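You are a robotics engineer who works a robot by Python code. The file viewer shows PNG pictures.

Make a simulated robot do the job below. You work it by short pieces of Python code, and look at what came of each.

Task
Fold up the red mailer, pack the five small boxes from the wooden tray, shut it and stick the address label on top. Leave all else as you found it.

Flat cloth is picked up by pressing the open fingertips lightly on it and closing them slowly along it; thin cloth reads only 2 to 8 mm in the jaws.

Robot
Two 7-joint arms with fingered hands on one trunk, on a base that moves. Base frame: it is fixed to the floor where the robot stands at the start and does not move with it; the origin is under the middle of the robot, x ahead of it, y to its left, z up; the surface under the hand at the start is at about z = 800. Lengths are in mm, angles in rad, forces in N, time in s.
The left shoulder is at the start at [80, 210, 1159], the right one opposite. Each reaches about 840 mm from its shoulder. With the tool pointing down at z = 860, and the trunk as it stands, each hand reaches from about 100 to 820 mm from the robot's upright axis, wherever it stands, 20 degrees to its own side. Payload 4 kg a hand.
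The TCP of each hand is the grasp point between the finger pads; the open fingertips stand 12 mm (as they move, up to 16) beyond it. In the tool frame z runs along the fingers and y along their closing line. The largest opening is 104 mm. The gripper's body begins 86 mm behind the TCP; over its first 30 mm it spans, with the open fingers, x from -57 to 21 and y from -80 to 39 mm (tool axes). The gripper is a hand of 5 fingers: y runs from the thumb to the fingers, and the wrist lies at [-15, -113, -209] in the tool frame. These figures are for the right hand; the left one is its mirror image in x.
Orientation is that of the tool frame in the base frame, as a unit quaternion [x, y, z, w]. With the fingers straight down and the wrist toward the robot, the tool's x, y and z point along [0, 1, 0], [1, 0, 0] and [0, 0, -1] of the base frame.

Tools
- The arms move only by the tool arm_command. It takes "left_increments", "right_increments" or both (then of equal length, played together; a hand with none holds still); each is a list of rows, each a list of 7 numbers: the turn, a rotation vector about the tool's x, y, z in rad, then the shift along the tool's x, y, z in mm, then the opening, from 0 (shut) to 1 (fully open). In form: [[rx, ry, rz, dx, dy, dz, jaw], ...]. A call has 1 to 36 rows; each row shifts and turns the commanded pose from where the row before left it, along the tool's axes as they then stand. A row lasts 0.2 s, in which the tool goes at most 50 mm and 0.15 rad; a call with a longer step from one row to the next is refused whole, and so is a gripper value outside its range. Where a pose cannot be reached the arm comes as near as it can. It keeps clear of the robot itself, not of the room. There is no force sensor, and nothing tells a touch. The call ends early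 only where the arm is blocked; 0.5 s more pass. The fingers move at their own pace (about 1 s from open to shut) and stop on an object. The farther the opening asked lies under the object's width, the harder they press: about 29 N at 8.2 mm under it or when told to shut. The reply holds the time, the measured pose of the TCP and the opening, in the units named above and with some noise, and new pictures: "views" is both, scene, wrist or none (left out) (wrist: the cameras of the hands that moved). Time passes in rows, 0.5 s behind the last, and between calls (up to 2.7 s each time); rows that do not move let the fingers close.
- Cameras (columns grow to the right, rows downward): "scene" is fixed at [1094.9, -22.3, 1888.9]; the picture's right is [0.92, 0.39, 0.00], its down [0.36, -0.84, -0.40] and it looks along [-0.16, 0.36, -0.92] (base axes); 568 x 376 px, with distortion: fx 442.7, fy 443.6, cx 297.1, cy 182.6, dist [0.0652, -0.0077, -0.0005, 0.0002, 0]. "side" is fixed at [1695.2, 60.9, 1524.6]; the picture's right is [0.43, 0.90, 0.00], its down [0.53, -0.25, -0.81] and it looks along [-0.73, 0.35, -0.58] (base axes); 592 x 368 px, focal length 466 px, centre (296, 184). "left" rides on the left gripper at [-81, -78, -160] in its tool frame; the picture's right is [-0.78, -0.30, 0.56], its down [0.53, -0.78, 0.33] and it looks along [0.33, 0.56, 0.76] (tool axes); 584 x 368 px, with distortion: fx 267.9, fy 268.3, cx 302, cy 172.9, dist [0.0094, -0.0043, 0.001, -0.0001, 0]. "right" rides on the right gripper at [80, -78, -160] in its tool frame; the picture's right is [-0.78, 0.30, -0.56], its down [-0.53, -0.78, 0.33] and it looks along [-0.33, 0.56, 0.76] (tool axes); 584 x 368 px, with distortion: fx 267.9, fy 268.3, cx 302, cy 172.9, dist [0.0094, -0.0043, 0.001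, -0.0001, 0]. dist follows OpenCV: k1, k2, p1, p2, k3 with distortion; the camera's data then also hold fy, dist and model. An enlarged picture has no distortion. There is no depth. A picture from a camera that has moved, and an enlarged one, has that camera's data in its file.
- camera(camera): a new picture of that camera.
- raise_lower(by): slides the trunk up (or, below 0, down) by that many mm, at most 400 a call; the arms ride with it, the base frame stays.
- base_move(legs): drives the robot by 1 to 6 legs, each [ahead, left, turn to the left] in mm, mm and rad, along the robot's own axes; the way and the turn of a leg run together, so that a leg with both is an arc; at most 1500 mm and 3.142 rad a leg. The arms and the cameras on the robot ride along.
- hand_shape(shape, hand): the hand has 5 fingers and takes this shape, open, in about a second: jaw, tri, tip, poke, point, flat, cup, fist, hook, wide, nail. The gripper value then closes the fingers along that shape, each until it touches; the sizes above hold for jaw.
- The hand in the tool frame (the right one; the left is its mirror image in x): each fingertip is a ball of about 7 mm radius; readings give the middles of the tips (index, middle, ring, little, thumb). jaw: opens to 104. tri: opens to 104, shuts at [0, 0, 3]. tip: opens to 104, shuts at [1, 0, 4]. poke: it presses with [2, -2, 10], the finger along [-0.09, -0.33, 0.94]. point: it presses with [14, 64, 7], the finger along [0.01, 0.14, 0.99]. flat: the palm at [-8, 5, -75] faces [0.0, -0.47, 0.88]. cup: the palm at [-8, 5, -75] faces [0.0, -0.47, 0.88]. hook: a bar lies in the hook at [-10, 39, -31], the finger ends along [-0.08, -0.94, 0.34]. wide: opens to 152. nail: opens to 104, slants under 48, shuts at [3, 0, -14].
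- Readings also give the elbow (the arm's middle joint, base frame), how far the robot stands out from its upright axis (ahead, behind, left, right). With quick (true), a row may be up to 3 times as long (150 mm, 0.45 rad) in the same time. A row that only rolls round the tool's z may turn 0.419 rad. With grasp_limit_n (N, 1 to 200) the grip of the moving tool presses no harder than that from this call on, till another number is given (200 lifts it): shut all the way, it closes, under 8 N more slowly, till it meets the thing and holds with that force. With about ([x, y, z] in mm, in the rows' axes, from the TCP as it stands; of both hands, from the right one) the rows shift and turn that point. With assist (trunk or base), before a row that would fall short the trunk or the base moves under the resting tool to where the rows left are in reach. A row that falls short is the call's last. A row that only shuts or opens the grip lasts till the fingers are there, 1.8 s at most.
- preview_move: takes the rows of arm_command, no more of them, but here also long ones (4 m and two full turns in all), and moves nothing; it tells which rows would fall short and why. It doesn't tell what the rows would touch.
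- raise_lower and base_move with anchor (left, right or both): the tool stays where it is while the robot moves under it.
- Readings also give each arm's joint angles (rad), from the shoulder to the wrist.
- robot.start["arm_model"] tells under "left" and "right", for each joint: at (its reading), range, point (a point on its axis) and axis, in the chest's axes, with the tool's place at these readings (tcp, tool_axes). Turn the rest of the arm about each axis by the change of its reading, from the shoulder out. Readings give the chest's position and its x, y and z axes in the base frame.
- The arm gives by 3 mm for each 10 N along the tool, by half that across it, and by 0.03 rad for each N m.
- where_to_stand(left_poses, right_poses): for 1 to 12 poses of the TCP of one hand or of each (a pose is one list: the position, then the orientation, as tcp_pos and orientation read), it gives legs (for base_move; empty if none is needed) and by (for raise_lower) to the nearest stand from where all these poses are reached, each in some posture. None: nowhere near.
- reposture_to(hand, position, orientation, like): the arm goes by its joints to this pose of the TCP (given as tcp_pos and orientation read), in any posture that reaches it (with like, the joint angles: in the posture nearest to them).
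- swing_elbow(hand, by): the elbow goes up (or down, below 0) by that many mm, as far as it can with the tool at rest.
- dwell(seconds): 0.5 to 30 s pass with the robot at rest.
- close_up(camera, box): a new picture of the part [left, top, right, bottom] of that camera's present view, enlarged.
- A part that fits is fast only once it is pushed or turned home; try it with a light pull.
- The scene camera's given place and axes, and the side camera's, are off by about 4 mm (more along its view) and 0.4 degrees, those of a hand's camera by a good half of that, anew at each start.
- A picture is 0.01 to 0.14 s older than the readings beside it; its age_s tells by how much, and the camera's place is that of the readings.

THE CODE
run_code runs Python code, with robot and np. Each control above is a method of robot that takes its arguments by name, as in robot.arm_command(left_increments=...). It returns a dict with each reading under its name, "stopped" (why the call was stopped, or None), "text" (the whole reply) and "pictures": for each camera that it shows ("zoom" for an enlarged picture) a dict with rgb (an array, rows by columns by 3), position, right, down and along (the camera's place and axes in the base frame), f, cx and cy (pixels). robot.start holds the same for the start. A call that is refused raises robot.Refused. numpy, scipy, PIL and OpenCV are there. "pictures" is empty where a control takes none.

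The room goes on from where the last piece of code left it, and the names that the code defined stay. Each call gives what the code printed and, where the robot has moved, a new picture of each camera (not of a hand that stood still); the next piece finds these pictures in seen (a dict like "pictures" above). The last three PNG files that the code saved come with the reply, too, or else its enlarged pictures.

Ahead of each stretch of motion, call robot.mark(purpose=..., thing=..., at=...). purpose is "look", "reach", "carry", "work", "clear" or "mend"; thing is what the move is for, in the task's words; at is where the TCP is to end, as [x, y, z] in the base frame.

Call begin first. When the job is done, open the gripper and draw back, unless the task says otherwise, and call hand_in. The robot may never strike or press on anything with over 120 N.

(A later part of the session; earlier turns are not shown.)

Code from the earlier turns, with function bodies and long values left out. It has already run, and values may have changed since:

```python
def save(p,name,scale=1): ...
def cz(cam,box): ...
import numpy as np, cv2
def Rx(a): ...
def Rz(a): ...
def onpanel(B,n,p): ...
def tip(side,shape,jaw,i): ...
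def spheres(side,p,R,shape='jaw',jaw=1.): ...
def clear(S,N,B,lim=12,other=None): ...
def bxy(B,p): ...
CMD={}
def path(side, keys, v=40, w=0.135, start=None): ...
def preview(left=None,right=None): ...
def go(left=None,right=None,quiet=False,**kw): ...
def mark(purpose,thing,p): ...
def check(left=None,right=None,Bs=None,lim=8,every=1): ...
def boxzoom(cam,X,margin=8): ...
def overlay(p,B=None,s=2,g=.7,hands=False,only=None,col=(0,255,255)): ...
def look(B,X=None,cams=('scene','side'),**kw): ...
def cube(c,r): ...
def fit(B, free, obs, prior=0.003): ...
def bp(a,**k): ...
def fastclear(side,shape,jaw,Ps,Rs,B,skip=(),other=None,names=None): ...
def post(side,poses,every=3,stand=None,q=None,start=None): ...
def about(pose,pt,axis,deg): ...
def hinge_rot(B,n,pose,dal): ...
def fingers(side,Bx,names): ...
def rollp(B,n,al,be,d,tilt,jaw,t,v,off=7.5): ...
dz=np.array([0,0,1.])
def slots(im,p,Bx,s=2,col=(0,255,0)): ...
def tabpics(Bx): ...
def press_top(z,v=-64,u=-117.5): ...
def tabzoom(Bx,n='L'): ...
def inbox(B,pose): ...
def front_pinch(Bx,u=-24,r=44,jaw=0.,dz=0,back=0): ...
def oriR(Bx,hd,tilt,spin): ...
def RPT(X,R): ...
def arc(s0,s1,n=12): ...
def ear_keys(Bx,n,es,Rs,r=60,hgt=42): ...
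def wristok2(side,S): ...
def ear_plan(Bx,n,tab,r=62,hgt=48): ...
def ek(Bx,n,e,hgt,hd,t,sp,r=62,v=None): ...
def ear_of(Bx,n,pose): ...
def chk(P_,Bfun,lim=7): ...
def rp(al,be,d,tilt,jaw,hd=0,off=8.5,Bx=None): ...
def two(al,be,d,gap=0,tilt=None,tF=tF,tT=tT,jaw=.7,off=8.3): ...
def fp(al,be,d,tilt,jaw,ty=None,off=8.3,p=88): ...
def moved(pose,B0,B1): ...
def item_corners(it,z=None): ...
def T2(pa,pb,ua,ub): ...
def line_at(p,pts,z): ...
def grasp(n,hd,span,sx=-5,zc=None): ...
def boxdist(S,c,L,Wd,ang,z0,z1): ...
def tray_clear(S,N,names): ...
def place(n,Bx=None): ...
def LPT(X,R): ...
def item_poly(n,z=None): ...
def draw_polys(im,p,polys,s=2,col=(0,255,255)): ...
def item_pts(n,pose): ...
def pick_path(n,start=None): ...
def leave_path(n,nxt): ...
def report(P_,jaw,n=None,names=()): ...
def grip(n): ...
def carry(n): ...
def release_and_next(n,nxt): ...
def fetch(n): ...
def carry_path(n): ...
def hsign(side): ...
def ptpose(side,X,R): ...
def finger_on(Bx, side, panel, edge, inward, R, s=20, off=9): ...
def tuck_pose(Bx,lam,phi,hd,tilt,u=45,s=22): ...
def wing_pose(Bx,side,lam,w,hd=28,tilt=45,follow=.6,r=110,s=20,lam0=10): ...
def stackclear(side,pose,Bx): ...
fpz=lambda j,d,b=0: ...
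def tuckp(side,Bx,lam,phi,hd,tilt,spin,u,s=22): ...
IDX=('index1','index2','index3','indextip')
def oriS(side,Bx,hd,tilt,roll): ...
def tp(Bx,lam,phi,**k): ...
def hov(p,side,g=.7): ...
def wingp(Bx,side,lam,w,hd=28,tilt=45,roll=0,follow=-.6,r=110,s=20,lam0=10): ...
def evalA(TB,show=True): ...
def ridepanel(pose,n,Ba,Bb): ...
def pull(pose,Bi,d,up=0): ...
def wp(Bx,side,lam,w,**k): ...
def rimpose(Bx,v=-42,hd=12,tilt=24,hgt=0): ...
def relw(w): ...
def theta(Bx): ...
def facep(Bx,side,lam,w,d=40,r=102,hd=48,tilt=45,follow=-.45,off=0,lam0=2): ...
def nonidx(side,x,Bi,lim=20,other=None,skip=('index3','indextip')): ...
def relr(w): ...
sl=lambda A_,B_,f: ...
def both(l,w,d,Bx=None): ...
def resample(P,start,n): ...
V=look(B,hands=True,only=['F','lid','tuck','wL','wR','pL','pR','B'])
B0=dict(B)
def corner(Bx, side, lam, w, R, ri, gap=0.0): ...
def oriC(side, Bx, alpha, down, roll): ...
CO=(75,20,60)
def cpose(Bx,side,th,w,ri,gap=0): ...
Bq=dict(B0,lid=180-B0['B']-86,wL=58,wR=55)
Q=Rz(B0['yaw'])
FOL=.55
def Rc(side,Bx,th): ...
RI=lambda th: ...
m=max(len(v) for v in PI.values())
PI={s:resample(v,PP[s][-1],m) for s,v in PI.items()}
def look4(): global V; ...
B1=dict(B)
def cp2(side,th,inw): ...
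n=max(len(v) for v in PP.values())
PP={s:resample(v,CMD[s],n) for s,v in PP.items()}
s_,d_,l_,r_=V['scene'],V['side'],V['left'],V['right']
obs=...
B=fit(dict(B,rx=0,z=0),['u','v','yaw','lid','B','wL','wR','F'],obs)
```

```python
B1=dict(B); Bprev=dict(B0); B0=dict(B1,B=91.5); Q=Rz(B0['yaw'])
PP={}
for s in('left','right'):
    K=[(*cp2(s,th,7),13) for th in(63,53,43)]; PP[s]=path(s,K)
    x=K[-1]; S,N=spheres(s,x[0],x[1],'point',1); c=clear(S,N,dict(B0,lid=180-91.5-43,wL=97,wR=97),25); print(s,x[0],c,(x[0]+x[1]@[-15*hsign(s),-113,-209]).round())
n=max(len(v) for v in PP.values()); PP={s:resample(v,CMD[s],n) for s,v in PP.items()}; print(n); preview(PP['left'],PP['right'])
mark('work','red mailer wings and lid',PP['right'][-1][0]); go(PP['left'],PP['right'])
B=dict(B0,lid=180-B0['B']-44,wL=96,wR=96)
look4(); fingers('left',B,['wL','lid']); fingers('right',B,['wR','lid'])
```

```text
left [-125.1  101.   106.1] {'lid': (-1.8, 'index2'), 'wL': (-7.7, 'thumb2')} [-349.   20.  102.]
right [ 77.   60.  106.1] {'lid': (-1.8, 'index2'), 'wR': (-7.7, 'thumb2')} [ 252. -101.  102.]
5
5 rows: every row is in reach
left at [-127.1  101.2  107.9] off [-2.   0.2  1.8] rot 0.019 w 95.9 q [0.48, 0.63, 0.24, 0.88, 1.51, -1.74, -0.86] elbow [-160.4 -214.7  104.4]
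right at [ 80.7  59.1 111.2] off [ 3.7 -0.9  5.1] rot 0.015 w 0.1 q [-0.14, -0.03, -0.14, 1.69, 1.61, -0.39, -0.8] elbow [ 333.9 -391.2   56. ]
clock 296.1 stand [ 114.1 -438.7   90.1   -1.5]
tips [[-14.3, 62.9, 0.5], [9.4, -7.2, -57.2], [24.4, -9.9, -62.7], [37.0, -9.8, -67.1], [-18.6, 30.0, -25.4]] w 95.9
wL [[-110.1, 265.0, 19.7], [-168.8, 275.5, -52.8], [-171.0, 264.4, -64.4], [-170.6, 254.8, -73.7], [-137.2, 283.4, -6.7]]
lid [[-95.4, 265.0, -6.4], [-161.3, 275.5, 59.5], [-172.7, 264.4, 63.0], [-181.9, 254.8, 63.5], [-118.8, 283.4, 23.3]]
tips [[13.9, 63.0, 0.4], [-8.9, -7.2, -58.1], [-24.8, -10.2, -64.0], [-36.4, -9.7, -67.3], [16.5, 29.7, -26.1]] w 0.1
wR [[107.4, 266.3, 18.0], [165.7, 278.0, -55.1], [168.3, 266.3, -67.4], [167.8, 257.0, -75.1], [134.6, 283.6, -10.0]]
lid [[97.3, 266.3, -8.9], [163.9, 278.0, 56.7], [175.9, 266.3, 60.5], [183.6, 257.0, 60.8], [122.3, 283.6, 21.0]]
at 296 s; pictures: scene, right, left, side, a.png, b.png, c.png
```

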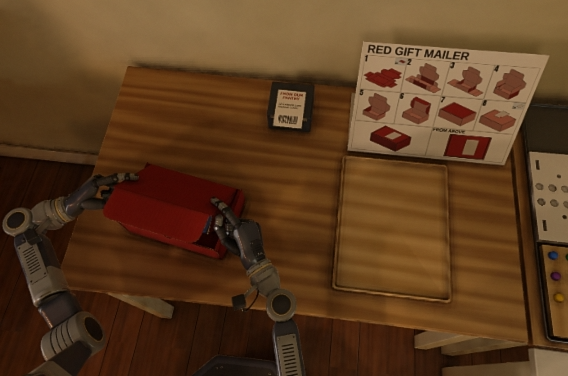

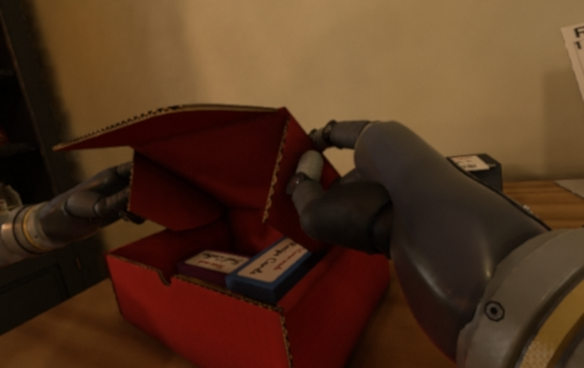

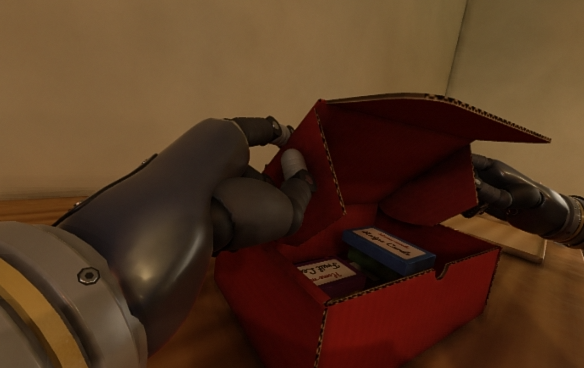

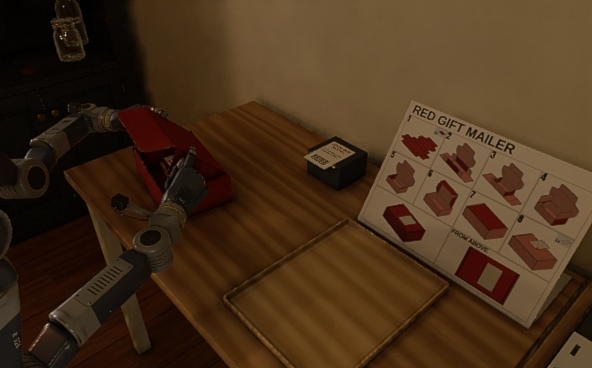

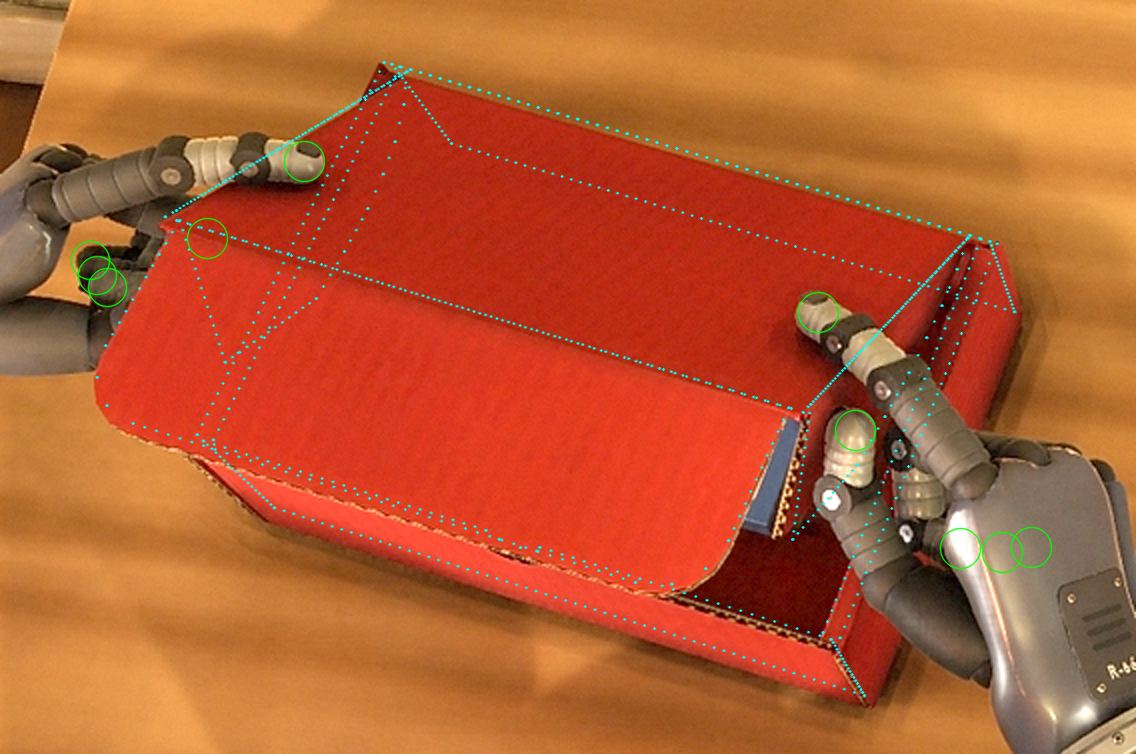

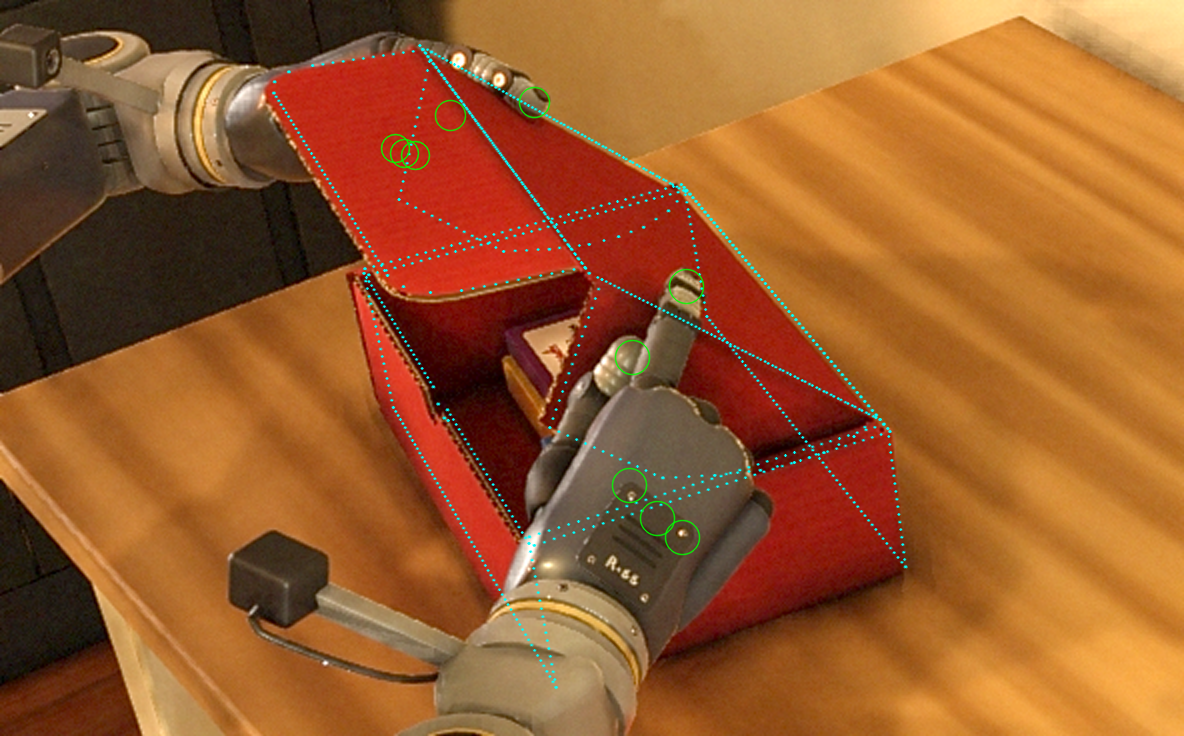

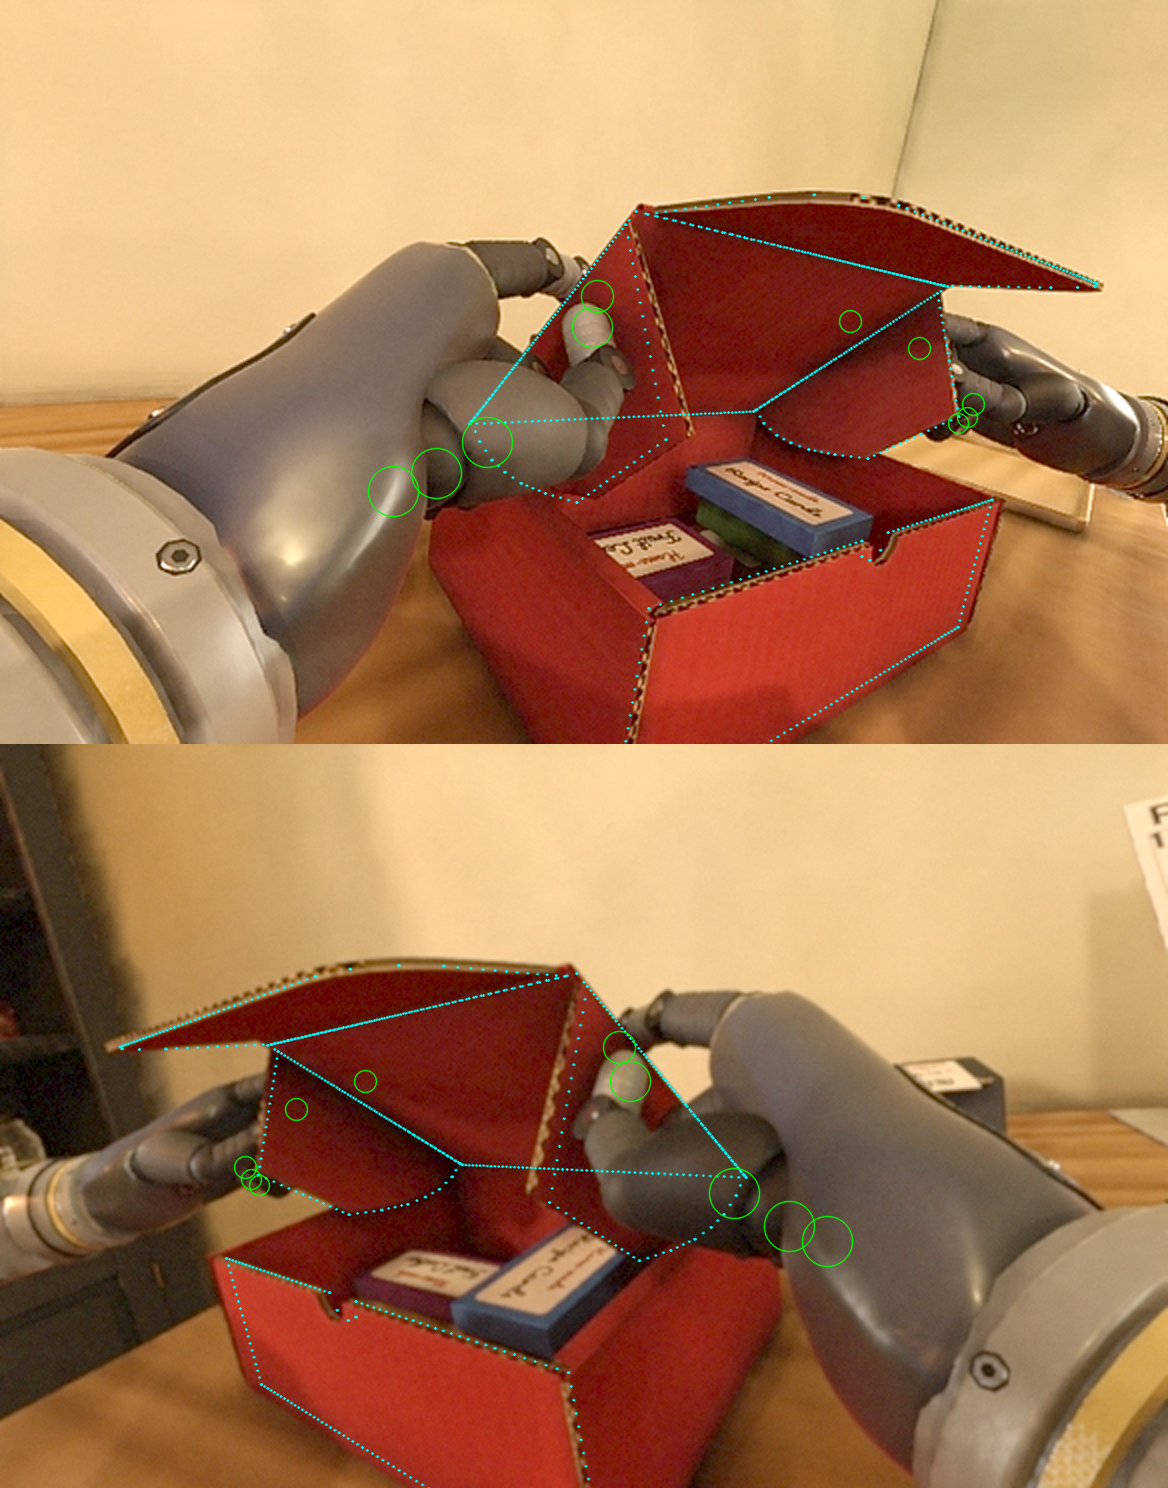

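```python
s_,d_,l_,r_=V['scene'],V['side'],V['left'],V['right']
obs=[(s_,'lid',(-114.5,317.3),(162,227)),(s_,'lid',(114.5,317.3),(802,411)),(s_,'F',(122.3,-158),(830,642)),(s_,'base',(125.3,-83),(872,707)),(s_,'wR',(182,287),(777,537)),(s_,'B',(-122.3,158.3),(383,64)),(s_,'sR',(202.5,83),(997,244)),
     (d_,'lid',(114.5,317.3),(588,271)),(d_,'lid',(-114.5,317.3),(418,45)),(d_,'F',(-122.3,-158),(355,279)),(d_,'base',(125.3,83),(903,571)),(d_,'wR',(182,287),(543,418)),(d_,'sR',(202.5,83),(889,430)),
     (l_,'lid',(-114.5,317.3),(642,206)),(l_,'wL',(-182,287),(690,432)),(l_,'F',(122.3,-158),(1000,503)),(l_,'F',(-122.3,-158),(655,614)),(r_,'lid',(114.5,317.3),(570,967-744)),(r_,'wR',(182,287),(529,1188-744)),(r_,'F',(-122.3,-158),(219,1258-744)),(r_,'F',(122.3,-158),(563,1375-744))]
B=fit(dict(B,rx=0,z=0),['u','v','yaw','lid','B','wL','wR','F'],obs); print(theta(B)); B0=dict(B); Q=Rz(B['yaw'])
fingers('left',B,['lid'])
def Bth(th,phi=None,Bx=None):
    Bx=Bx or B0; return dict(Bx,lid=180-Bx['B']-th,tuck=Bx['tuck'] if phi is None else phi,wL=89.3,wR=89.3)
def lidp(th,u=-96,r=108,o=(55,52,0),off=0,side='left',Bx=None):
    Bi=Bth(th,None,Bx); return ptpose(side,onpanel(Bi,'lid',(u,158.3+r,-8.5-off)),oriC(side,Bi,*o))
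def tkp(th,phi,u=-25,d=53,o=(22,38,0),off=0,Bx=None):
    Bi=Bth(th,phi,Bx); return ptpose('right',onpanel(Bi,'tuck',(u,317.3+d,-8.5-off)),oriC('right',Bi,*o)),Bi
for th,phi in((45,38),(44,65),(42,90),(39,113),(30,114),(23,113)):
    xr,Bi=tkp(th,phi); xl=lidp(th); HL=spheres('left',xl[0],xl[1],'point',1); HRr=spheres('right',xr[0],xr[1],'point',1)
    print(th,phi,'R',nonidx('right',xr,Bi,16,HL),'L',nonidx('left',xl,Bi,16),'edge',((onpanel(Bi,'tuck',(0,388,0))-[B['u'],B['v'],0])@Q).round())
for th in(12,0): print(th,nonidx('left',lidp(th),Bth(th,90),16))
th0=theta(B); xl0=CMD['left']; xr0=CMD['right']; xl1=lidp(th0,off=-1.5)
Tl=xl0[0]+xl0[1]@tip('left','point',1,0); Tl1=xl1[0]+xl1[1]@tip('left','point',1,0); print(Tl,Tl1)
PL_=path('left',[xl1],w=.12)
PL_=[LPT(Tl+(Tl1-Tl)*(i+1)/len(PL_),x[1]) for i,x in enumerate(PL_)]
hv=tkp(th0,38,off=9)[0]; Tr=xr0[0]+xr0[1]@tip('right','point',1,0)
K=[(*RPT(Tr+Q@[24,2,8],xr0[1]),14),(*RPT(bxy(B,[132,-40,196]),sl(xr0[1],hv[1],.45)),34),(*RPT(bxy(B,[92,-88,226]),sl(xr0[1],hv[1],.9)),40),(*RPT(bxy(B,[10,-92,226]),hv[1]),44),(*hv,24)]
PR_=path('right',K); print(len(PL_),len(PR_))
check(PL_,PR_,Bth(th0),lim=9)
rest=[tkp(*a)[0] for a in((45,38),(44,65),(42,90),(39,113),(23,113))]
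post('right',PR_+path('right',rest,start=PR_[-1]),every=4); post('left',PL_,every=4); preview(PL_,PR_+path('right',rest,start=PR_[-1]))
```

```text
{'u': -18.2, 'v': 109.1, 'yaw': -11.2, 'lid': 44.9, 'B': 90.4, 'wL': 103.0, 'wR': 100.9, 'F': 91.5} res mm [2.4 0.5 1.3 2.1 0.9 2.9 0.9 0.6 1.6 1.8 0.5 0.6 0.6 0.6 0.1 2.  0.9 1.7 2.7 1.7 0.9]
44.66687715295955
tips [[-14.3, 62.9, 0.5], [9.4, -7.2, -57.2], [24.4, -9.9, -62.7], [37.0, -9.8, -67.1], [-18.6, 30.0, -25.4]] w 95.9
lid [[-95.4, 262.9, -7.3], [-161.6, 272.3, 58.5], [-172.9, 261.2, 61.8], [-182.1, 251.5, 62.2], [-119.0, 280.8, 22.5]]
45 38 R {'tuck': (7.9, 'ring1')} L {'lid': (4.8, 'index2'), 'wL': (5.7, 'thumbtip')} edge [   0. -102.  200.]
44 65 R {'tuck': (14.2, 'index2')} L {'lid': (5.1, 'index2'), 'wL': (5.7, 'thumbtip')} edge [   0. -100.  164.]
42 90 R {} L {'lid': (5.6, 'index2'), 'wL': (5.7, 'thumbtip')} edge [  0. -85. 132.]
39 113 R {'tuck': (14.6, 'index2')} L {'lid': (6.3, 'index2'), 'wL': (5.7, 'thumbtip')} edge [  0. -62. 111.]
30 114 R {'tuck': (13.1, 'index2')} L {'lid': (5.8, 'thumbtip'), 'wL': (5.8, 'thumbtip')} edge [  0. -64.  88.]
23 113 R {'F': (12.6, 'index2'), 'tuck': (12.0, 'index2')} L {'lid': (6.1, 'thumbtip'), 'wL': (6.1, 'thumbtip')} edge [ -0. -66.  70.]
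12 {'lid': (8.1, 'thumbtip'), 'sL': (13.6, 'thumb2'), 'pL': (13.6, 'thumb2'), 'wL': (8.1, 'thumbtip')}
0 {'F': (10.3, 'thumb2'), 'lid': (11.0, 'thumb3'), 'eFL': (5.9, 'thumb3'), 'sL': (1.7, 'thumb3'), 'pL': (1.7, 'thumb3'), 'iL': (7.1, 'thumb3'), 'wL': (11.0, 'thumb3')}
[-107.3  140.6  156.6] [-110.7  136.4  159.4]
8 12
0 left [-131.2  104.   106.1] {'lid': (-1.5, 'index2'), 'wL': (-9.3, 'thumb2')}
0 right [ 91.6  59.2 109.4] {'lid': (2.4, 'index3'), 'wR': (0.7, 'thumb2')}
1 left [-137.2  107.2  106.8] {'lid': (-0.5, 'indextip'), 'wL': (-5.4, 'thumb2')}
1 right [101.5  57.1 114.6] {'lid': (6.9, 'indextip'), 'wR': (6.9, 'indextip')}
2 left [-143.1  110.5  108.3] {'lid': (-0.6, 'indextip'), 'wL': (-1.6, 'thumb2')}
2 right [107.7  45.3 122.5] {'lid': (7.0, 'indextip'), 'wR': (7.0, 'indextip')}
3 left [-148.7  113.9  110.5] {'lid': (-0.8, 'indextip'), 'wL': (1.9, 'index2')}
3 right [112.4  24.5 133. ] {'lid': (7.1, 'indextip'), 'wR': (7.1, 'indextip')}
4 left [-154.1  117.2  113.5] {'lid': (-1.0, 'indextip'), 'wL': (2.8, 'index2')}
5 left [-159.   120.5  117.1] {'lid': (-1.2, 'indextip'), 'wL': (3.6, 'index2')}
6 left [-163.5  123.6  121.3] {'lid': (-1.3, 'indextip'), 'wL': (4.4, 'index2')}
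7 left [-167.6  126.6  126.2] {'lid': (-1.5, 'indextip'), 'wL': (5.1, 'index2')}
8 left [-167.6  126.6  126.2] {'lid': (-1.5, 'indextip'), 'wL': (5.1, 'index2')}
9 left [-167.6  126.6  126.2] {'lid': (-1.5, 'indextip'), 'wL': (5.1, 'index2')}
10 left [-167.6  126.6  126.2] {'lid': (-1.5, 'indextip'), 'wL': (5.1, 'index2')}
11 left [-167.6  126.6  126.2] {'lid': (-1.5, 'indextip'), 'wL': (5.1, 'index2')}
  right 0 [-0.11, -0.05, -0.11, 1.7, 1.57, -0.45, -0.77] elbow [ 332. -393.   59.] wrist [ 267. -103.  105.] err 0.0
  right 4 [-0.01, -0.25, -0.34, 2.13, 0.37, -0.42, 0.02] elbow [ 333. -453.   72.] wrist [ 250. -187.  184.] err 0.0
  right 8 [0.81, -0.23, -1.78, 2.14, -1.03, -0.94, 0.66] elbow [ 292. -419.   65.] wrist [ 123. -253.  250.] err 0.0
  right 12 [1.11, -0.53, -2.0, 1.72, -1.41, -0.75, 0.85] elbow [ 205. -440.   94.] wrist [  21. -233.  210.] err 0.0
  right 15 [1.12, -0.36, -1.98, 1.49, -1.58, -0.71, 1.28] elbow [ 246. -420.   74.] wrist [  23. -222.  114.] err 0.0
  left 0 [0.49, 0.67, 0.21, 0.86, 1.46, -1.76, -0.94] elbow [-172. -209.  111.] wrist [-357.   28.  118.] err 0.0
  left 4 [0.54, 0.8, 0.09, 0.89, 1.31, -1.81, -1.2] elbow [-197. -187.  136.] wrist [-370.   53.  192.] err 0.0
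  left 7 [0.56, 0.86, 0.01, 1.0, 1.21, -1.82, -1.36] elbow [-208. -180.  147.] wrist [-359.   58.  251.] err 0.0
16 rows: every row is in reach
at 296 s; pictures: scene, side
```

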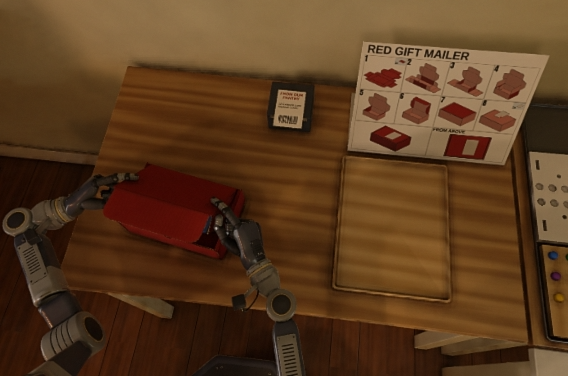

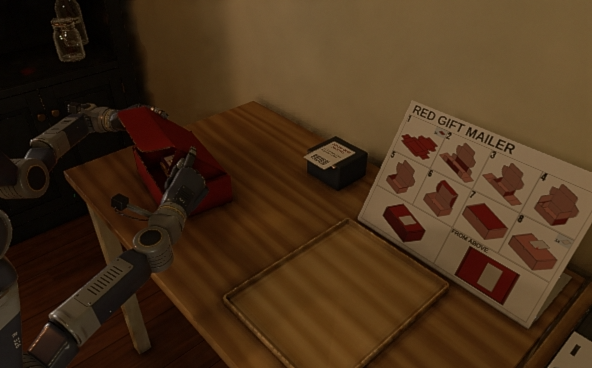

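```python
out=[]
for al in(30,38,46,54):
  for dn in(30,40,50):
    for ro in(-30,-15,0,20):
      for u in(-10,25):
        cs=[];ws=[]
        for th,phi in((45,38),(44,65),(42,90),(39,113),(23,113)):
            x,Bi=tkp(th,phi,u=u,o=(al,dn,ro)); cs.append(fastclear('right','point',1,x[0][None],x[1][None],Bi,IDX)[0]); ws.append(x[0]+x[1]@[-15,-113,-209])
        ws=np.array(ws); hd_=np.hypot(ws[:,0]-324,ws[:,1]+358).min()
        out.append((round(float(min(cs)),1),int(np.argmin(cs)),al,dn,ro,u,round(hd_),ws[0].round().tolist(),ws[-1].round().tolist()))
for o in sorted(out,key=lambda o:-min(o[0],12)*5-o[7][1]*.3)[:16]: print(o)
```

```text
(15.0, 0, 30, 50, 20, -10, 332, [19.0, -226.0, 287.0], [20.0, -217.0, 169.0])
(15.0, 0, 30, 50, 20, 25, 298, [53.0, -233.0, 287.0], [55.0, -224.0, 169.0])
(12.7, 0, 30, 40, 20, -10, 325, [22.0, -236.0, 241.0], [24.0, -227.0, 122.0])
(12.8, 0, 30, 30, 20, -10, 324, [23.0, -238.0, 193.0], [24.0, -229.0, 75.0])
(12.7, 0, 30, 40, 20, 25, 291, [56.0, -243.0, 241.0], [58.0, -234.0, 122.0])
(12.8, 0, 30, 30, 20, 25, 290, [57.0, -244.0, 193.0], [59.0, -235.0, 75.0])
(8.3, 0, 30, 50, -15, -10, 280, [100.0, -188.0, 296.0], [102.0, -179.0, 178.0])
(8.5, 0, 30, 50, -15, 25, 249, [134.0, -194.0, 296.0], [136.0, -185.0, 178.0])
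(7.6, 0, 38, 50, 20, -10, 305, [54.0, -215.0, 287.0], [55.0, -206.0, 169.0])
(7.9, 0, 38, 30, 20, -10, 295, [59.0, -226.0, 193.0], [61.0, -217.0, 75.0])
(7.6, 0, 38, 50, 20, 25, 272, [88.0, -222.0, 287.0], [90.0, -213.0, 169.0])
(7.9, 0, 38, 30, 20, 25, 262, [93.0, -233.0, 193.0], [95.0, -224.0, 75.0])
(7.1, 0, 38, 40, 20, -10, 297, [58.0, -224.0, 241.0], [60.0, -215.0, 122.0])
(7.1, 0, 38, 40, 20, 25, 263, [93.0, -231.0, 241.0], [94.0, -222.0, 122.0])
(5.4, 0, 30, 50, 0, -10, 296, [68.0, -209.0, 288.0], [70.0, -200.0, 170.0])
(5.5, 0, 30, 50, 0, 25, 263, [102.0, -215.0, 288.0], [104.0, -206.0, 170.0])
at 296 s; pictures: none, as the robot has not moved
```

```python
TT=((45,38),(44,65),(42,90),(39,113),(30,114),(23,113))
def tuckplan(u,o0,o1,Bx=None):
    X=[tkp(th,ph,u=u,o=tuple(np.array(o0)+(np.array(o1)-o0)*min(i/3,1)),Bx=Bx) for i,(th,ph) in enumerate(TT)]
    hv=tkp(th0,38,u=u,o=o0,off=9,Bx=Bx)[0]
    K=[(*RPT(Tr+Q@[24,2,8],xr0[1]),14),(*RPT(bxy(B,[130,-30,200]),sl(xr0[1],hv[1],.5)),34),(*RPT(bxy(B,[92,-74,228]),sl(xr0[1],hv[1],.92)),40),(*RPT(bxy(B,[u+26,-84,224]),hv[1]),40),(*hv,24)]
    return path('right',K),X,hv
for u,o0,o1 in((0,(30,60,-15),(36,48,-15)),(0,(35,65,-20),(42,52,-20)),(10,(40,70,-10),(45,55,-15)),(-10,(35,68,0),(48,55,0))):
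    Pa,X,hv=tuckplan(u,o0,o1); print(u,o0,o1,[round(float(fastclear('right','point',1,x[0][None],x[1][None],Bi,IDX)[0]),1) for x,Bi in X],[nonidx('right',x,Bi,6) for x,Bi in X[-2:]])
    post('right',Pa+path('right',[x for x,_ in X],start=Pa[-1]),every=5)
```

```text
0 (30, 60, -15) (36, 48, -15) [15.4, 20.0, 16.6, 9.5, 6.1, 3.9] [{}, {'tuck': (3.9, 'little1')}]
  right 0 [-0.11, -0.05, -0.11, 1.7, 1.57, -0.45, -0.77] elbow [ 332. -393.   59.] wrist [ 266. -103.  105.] err 0.0
  right 5 [-0.11, 0.01, -0.08, 2.18, 0.54, -1.0, -0.12] elbow [ 329. -376.   57.] wrist [ 285. -149.  249.] err 0.0
  right 10 [-0.49, 0.57, -0.4, 2.07, -0.18, -1.65, 0.2] elbow [ 264. -228.   95.] wrist [ 125. -177.  356.] err 0.0
  right 15 [-0.35, 0.04, -0.44, 1.84, -0.33, -0.7, 0.16] elbow [ 335. -362.   57.] wrist [ 135. -167.  169.] err 0.0
0 (35, 65, -20) (42, 52, -20) [14.0, 19.4, 11.7, -2.5, -7.6, -10.3] [{'lid': (0.1, 'little1'), 'tuck': (-7.6, 'little1')}, {'lid': (-4.5, 'little1'), 'tuck': (-10.3, 'little1')}]
  right 0 [-0.11, -0.04, -0.11, 1.7, 1.57, -0.45, -0.77] elbow [ 332. -393.   59.] wrist [ 266. -103.  105.] err 0.0
  right 5 [-0.06, 0.05, -0.03, 2.11, 0.75, -1.05, -0.26] elbow [ 326. -364.   57.] wrist [ 305. -127.  241.] err 0.0
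  right 10 [-0.3, 0.59, -0.3, 2.13, 0.17, -1.74, -0.02] elbow [ 286. -214.   98.] wrist [ 189. -147.  374.] err 0.0
  right 15 [-0.24, 0.21, -0.42, 1.9, 0.12, -0.95, -0.26] elbow [ 323. -316.   60.] wrist [ 161. -125.  228.] err 0.0
  right 16 [-0.24, 0.11, -0.42, 1.86, 0.1, -0.81, -0.29] elbow [ 330. -342.   57.] wrist [ 159. -133.  190.] err 0.0
10 (40, 70, -10) (45, 55, -15) [17.6, 21.4, 11.9, -3.3, -8.3, -10.1] [{'lid': (-1.7, 'little1'), 'tuck': (-8.3, 'little1')}, {'lid': (-5.9, 'little1'), 'tuck': (-10.1, 'little1'), 'wR': (4.8, 'palm')}]
  right 0 [-0.12, -0.04, -0.11, 1.7, 1.57, -0.45, -0.77] elbow [ 332. -392.   59.] wrist [ 265. -103.  105.] err 0.0
  right 5 [-0.06, 0.06, -0.04, 2.12, 0.71, -1.08, -0.17] elbow [ 326. -360.   57.] wrist [ 303. -127.  245.] err 0.0
  right 10 [-0.3, 0.65, -0.3, 2.11, 0.19, -1.84, 0.1] elbow [ 282. -198.  108.] wrist [ 188. -142.  388.] err 0.0
  right 15 [-0.2, 0.22, -0.43, 1.93, 0.16, -1.03, -0.22] elbow [ 324. -311.   61.] wrist [ 170. -123.  237.] err 0.0
  right 16 [-0.2, 0.12, -0.44, 1.88, 0.14, -0.89, -0.26] elbow [ 330. -340.   57.] wrist [ 168. -131.  199.] err 0.0
-10 (35, 68, 0) (48, 55, 0) [19.1, 21.6, 16.7, 4.7, 1.5, -0.4] [{'tuck': (1.5, 'little1')}, {'lid': (4.2, 'little1'), 'tuck': (-0.4, 'little1')}]
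  right 0 [-0.11, -0.05, -0.11, 1.7, 1.57, -0.45, -0.77] elbow [ 332. -393.   59.] wrist [ 267. -103.  105.] err 0.0
  right 5 [-0.13, 0.07, -0.12, 2.23, 0.39, -1.13, 0.11] elbow [ 328. -357.   57.] wrist [ 273. -154.  272.] err 0.0
  right 10 [-0.54, 0.72, -0.41, 1.96, -0.16, -1.84, 0.45] elbow [ 238. -198.  120.] wrist [  94. -169.  383.] err 0.0
  right 15 [-0.3, 0.14, -0.48, 1.84, -0.12, -0.86, 0.19] elbow [ 327. -334.   58.] wrist [ 133. -147.  192.] err 0.0
at 296 s; pictures: none, as the robot has not moved
```

```python
UT=-8; O0=(30,58,-14); O1=(31,45,-10)
Pa,X,hv=tuckplan(UT,O0,O1); print([nonidx('right',x,Bi,12) for x,Bi in X])
post('right',Pa+path('right',[x for x,_ in X],start=Pa[-1]),every=5)
check(None,Pa[1:],Bth(th0),lim=9); preview(PL_,Pa)
mark('reach','red mailer tuck flap',hv[0]); go(PL_,Pa)
B=Bth(th0)
look4(); fingers('left',B,['lid']); fingers('right',B,['tuck'])
```

```text
[{}, {}, {}, {}, {'tuck': (11.0, 'index2')}, {'F': (11.3, 'ring1'), 'tuck': (9.7, 'index2')}]
  right 0 [-0.11, -0.04, -0.11, 1.7, 1.57, -0.45, -0.77] elbow [ 332. -392.   59.] wrist [ 265. -103.  105.] err 0.0
  right 5 [-0.1, -0.03, -0.08, 2.15, 0.6, -0.9, -0.15] elbow [ 330. -388.   58.] wrist [ 287. -148.  233.] err 0.0
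  right 10 [-0.44, 0.46, -0.37, 2.16, -0.18, -1.58, 0.18] elbow [ 281. -250.   81.] wrist [ 154. -184.  345.] err 0.0
  right 15 [-0.47, 0.13, -0.47, 1.84, -0.64, -0.85, 0.55] elbow [ 324. -337.   58.] wrist [ 102. -183.  189.] err 0.0
  right 16 [-0.47, 0.06, -0.47, 1.77, -0.75, -0.75, 0.66] elbow [ 333. -355.   57.] wrist [ 100. -191.  152.] err 0.0
0 right [101.3  57.2 114.3] {'lid': (6.7, 'indextip'), 'wR': (6.7, 'indextip')}
13 rows: every row is in reach
left at [-167.3  128.3  124.6] off [ 0.3  1.7 -1.6] rot 0.008 w 95.9 q [0.56, 0.86, 0.02, 1.0, 1.21, -1.82, -1.36] elbow [-203.  -181.3  146.9]
right at [  2.8 -14.  191.8] off [-0.5 -1.1  2.4] rot 0.004 w 0.1 q [-0.55, 0.56, -0.43, 1.98, -0.26, -1.55, 0.29] elbow [ 260.3 -233.6   93.7]
clock 299.8 stand [ 114.2 -438.6   90.1   -1.9]
tips [[-12.4, 63.2, -0.1], [9.4, -7.2, -57.2], [24.4, -9.9, -62.7], [37.0, -9.8, -67.1], [-17.8, 31.1, -26.7]] w 95.9
lid [[-98.3, 262.9, -6.6], [-184.3, 296.1, 7.2], [-197.0, 291.8, -1.8], [-206.0, 288.0, -10.9], [-128.9, 287.5, 8.3]]
tips [[13.9, 63.0, 0.4], [-8.9, -7.2, -58.1], [-24.8, -10.2, -64.0], [-36.4, -9.7, -67.3], [18.3, 31.0, -26.9]] w 0.1
tuck [[-7.1, 372.2, -18.1], [65.9, 427.0, -41.3], [80.6, 421.3, -48.2], [89.4, 415.0, -53.6], [15.4, 407.0, -26.3]]
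at 300 s; pictures: scene, right, left, side, a.png, b.png, c.png
```

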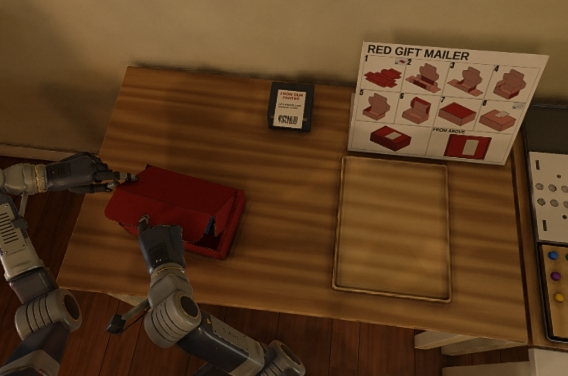

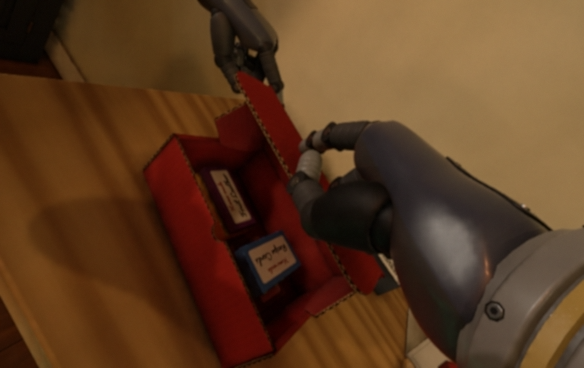

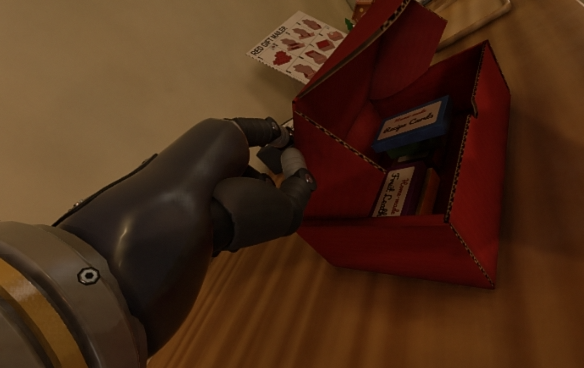

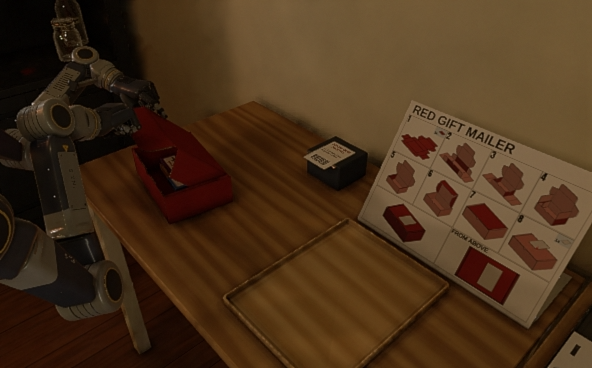

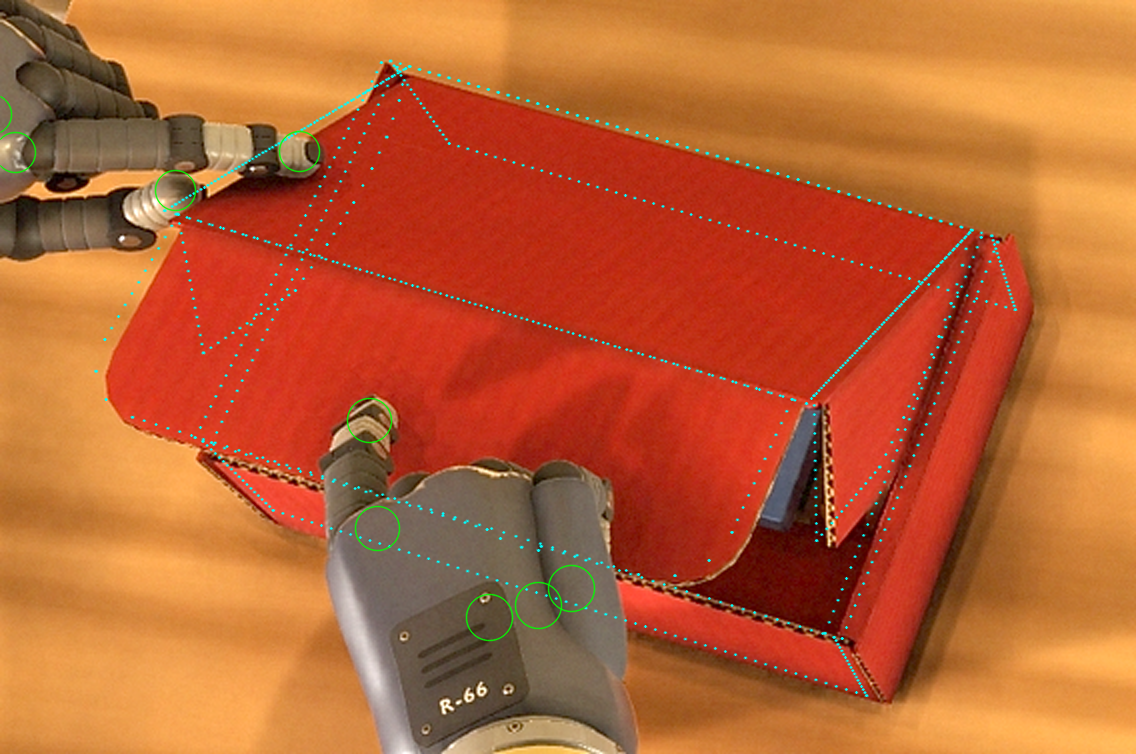

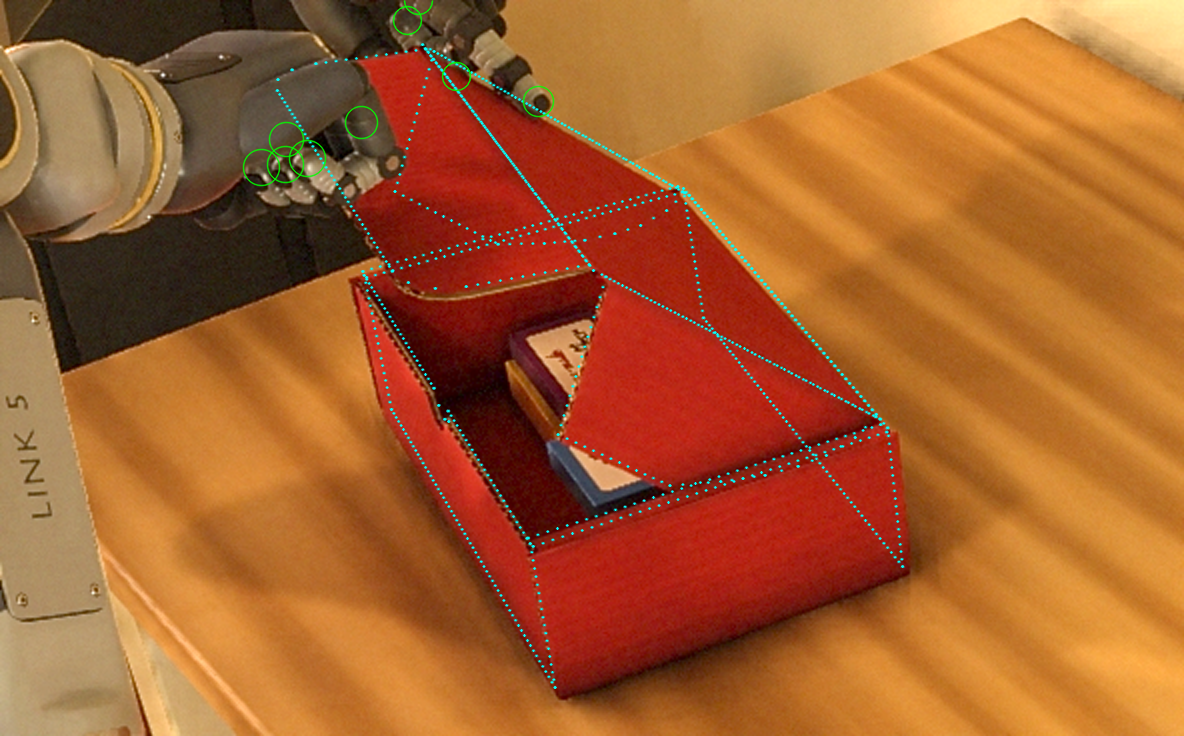

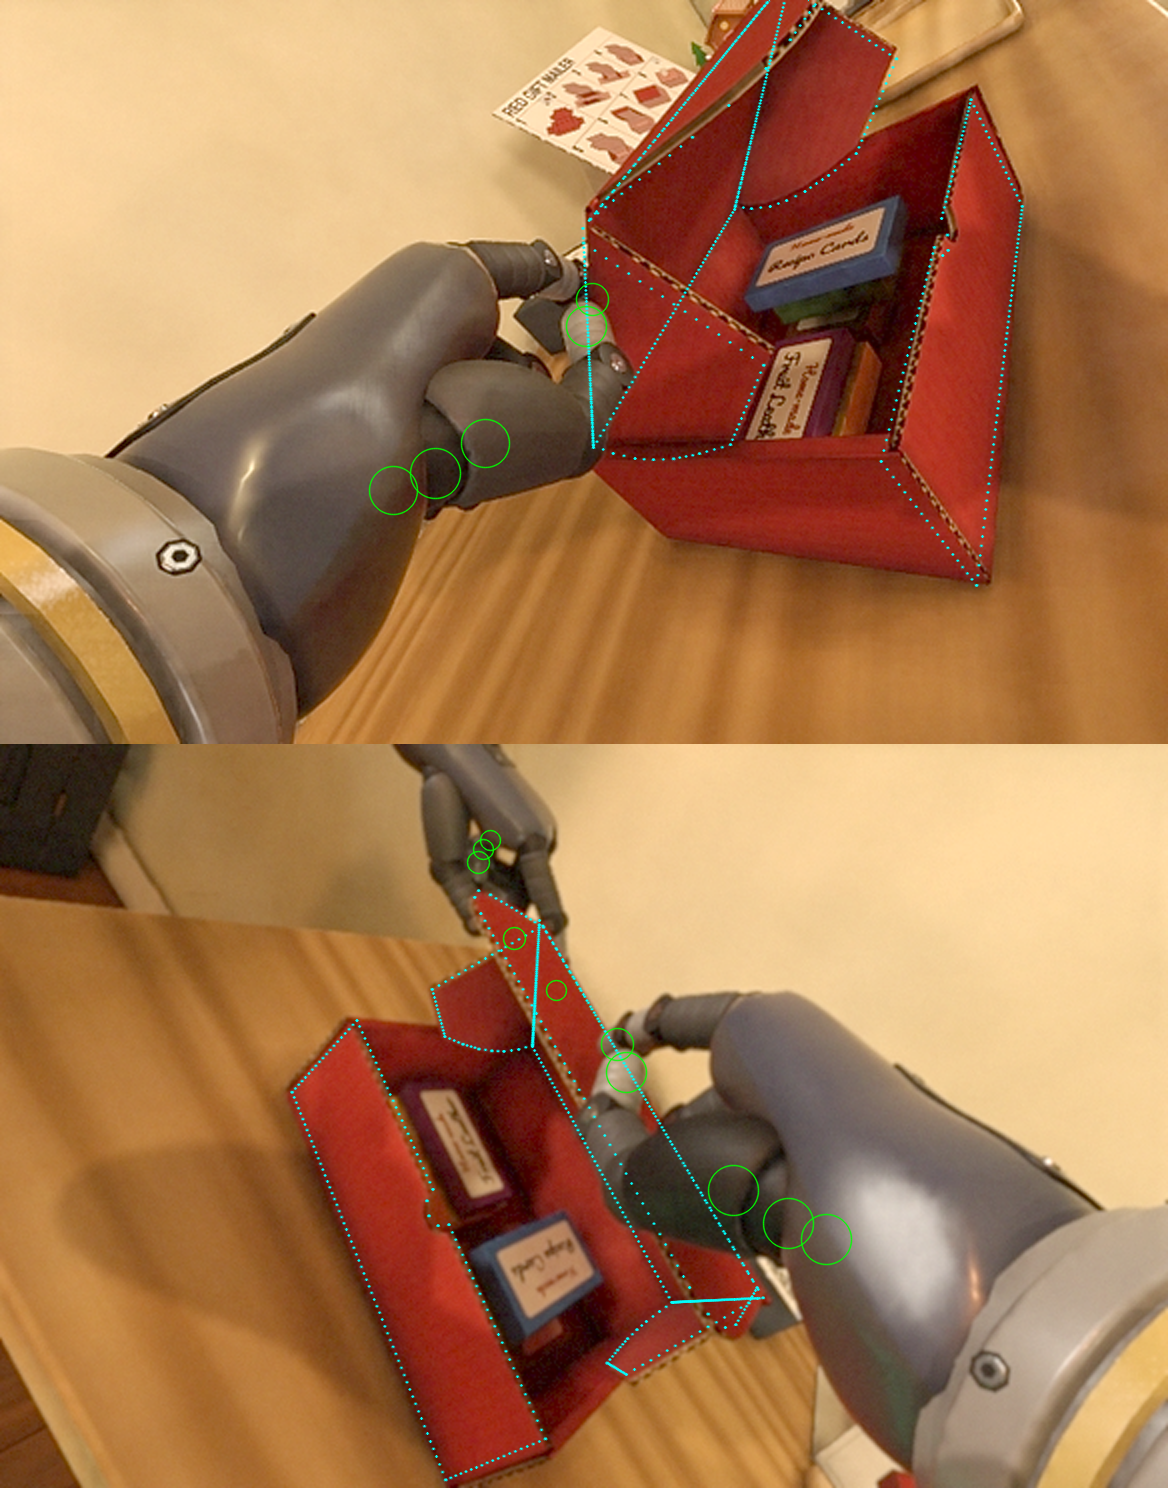

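```python
s_,d_,l_,r_=V['scene'],V['side'],V['left'],V['right']
obs=[(s_,'lid',(-114.5,317.3),(171,221)),(s_,'lid',(114.5,317.3),(812,403)),(s_,'F',(122.3,-158),(848,641)),(s_,'base',(125.3,-83),(888,700)),(s_,'wR',(182,287),(832,545)),(s_,'B',(-122.3,158.3),(389,62)),(s_,'F',(-122.3,-158),(206,453)),
     (d_,'lid',(114.5,317.3),(596,270)),(d_,'lid',(-114.5,317.3),(422,47)),(d_,'F',(-122.3,-158),(355,281)),(d_,'base',(125.3,83),(909,573)),(d_,'base',(125.3,-83),(561,697)),(d_,'wR',(182,287),(560,439)),(d_,'sR',(202.5,83),(898,432)),
     (l_,'lid',(-114.5,317.3),(588,209)),(l_,'wL',(-182,287),(772,350)),(l_,'F',(122.3,-158),(975,89)),(l_,'F',(-122.3,-158),(893,446)),(l_,'base',(-125.3,-83),(990,582))]
B=fit(dict(B),['u','v','yaw','lid','B','wL','wR','F'],obs); print(theta(B))
save(overlay(boxzoom('scene',cube(bxy(B,[120,10,95]),[25,70,20]),2),None,g=.5),'a.png')
save(overlay(boxzoom('side',cube(bxy(B,[120,20,85]),[10,60,15]),2),None,g=.5),'b.png')
save(overlay(cz('left',[280,170,470,290]),None,g=.45),'c.png')
```

```text
{'u': -14.8, 'v': 107.7, 'yaw': -10.5, 'lid': 42.9, 'B': 91.6, 'wL': 89.1, 'wR': 87.7, 'F': 90.0} res mm [1.1 1.8 1.5 1.8 0.1 3.7 1.3 0.6 1.4 1.2 1.9 1.1 0.6 0.5 1.7 0.2 2.9 1.6 0.5]
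45.44842619753626
at 300 s; pictures: a.png, b.png, c.png
```

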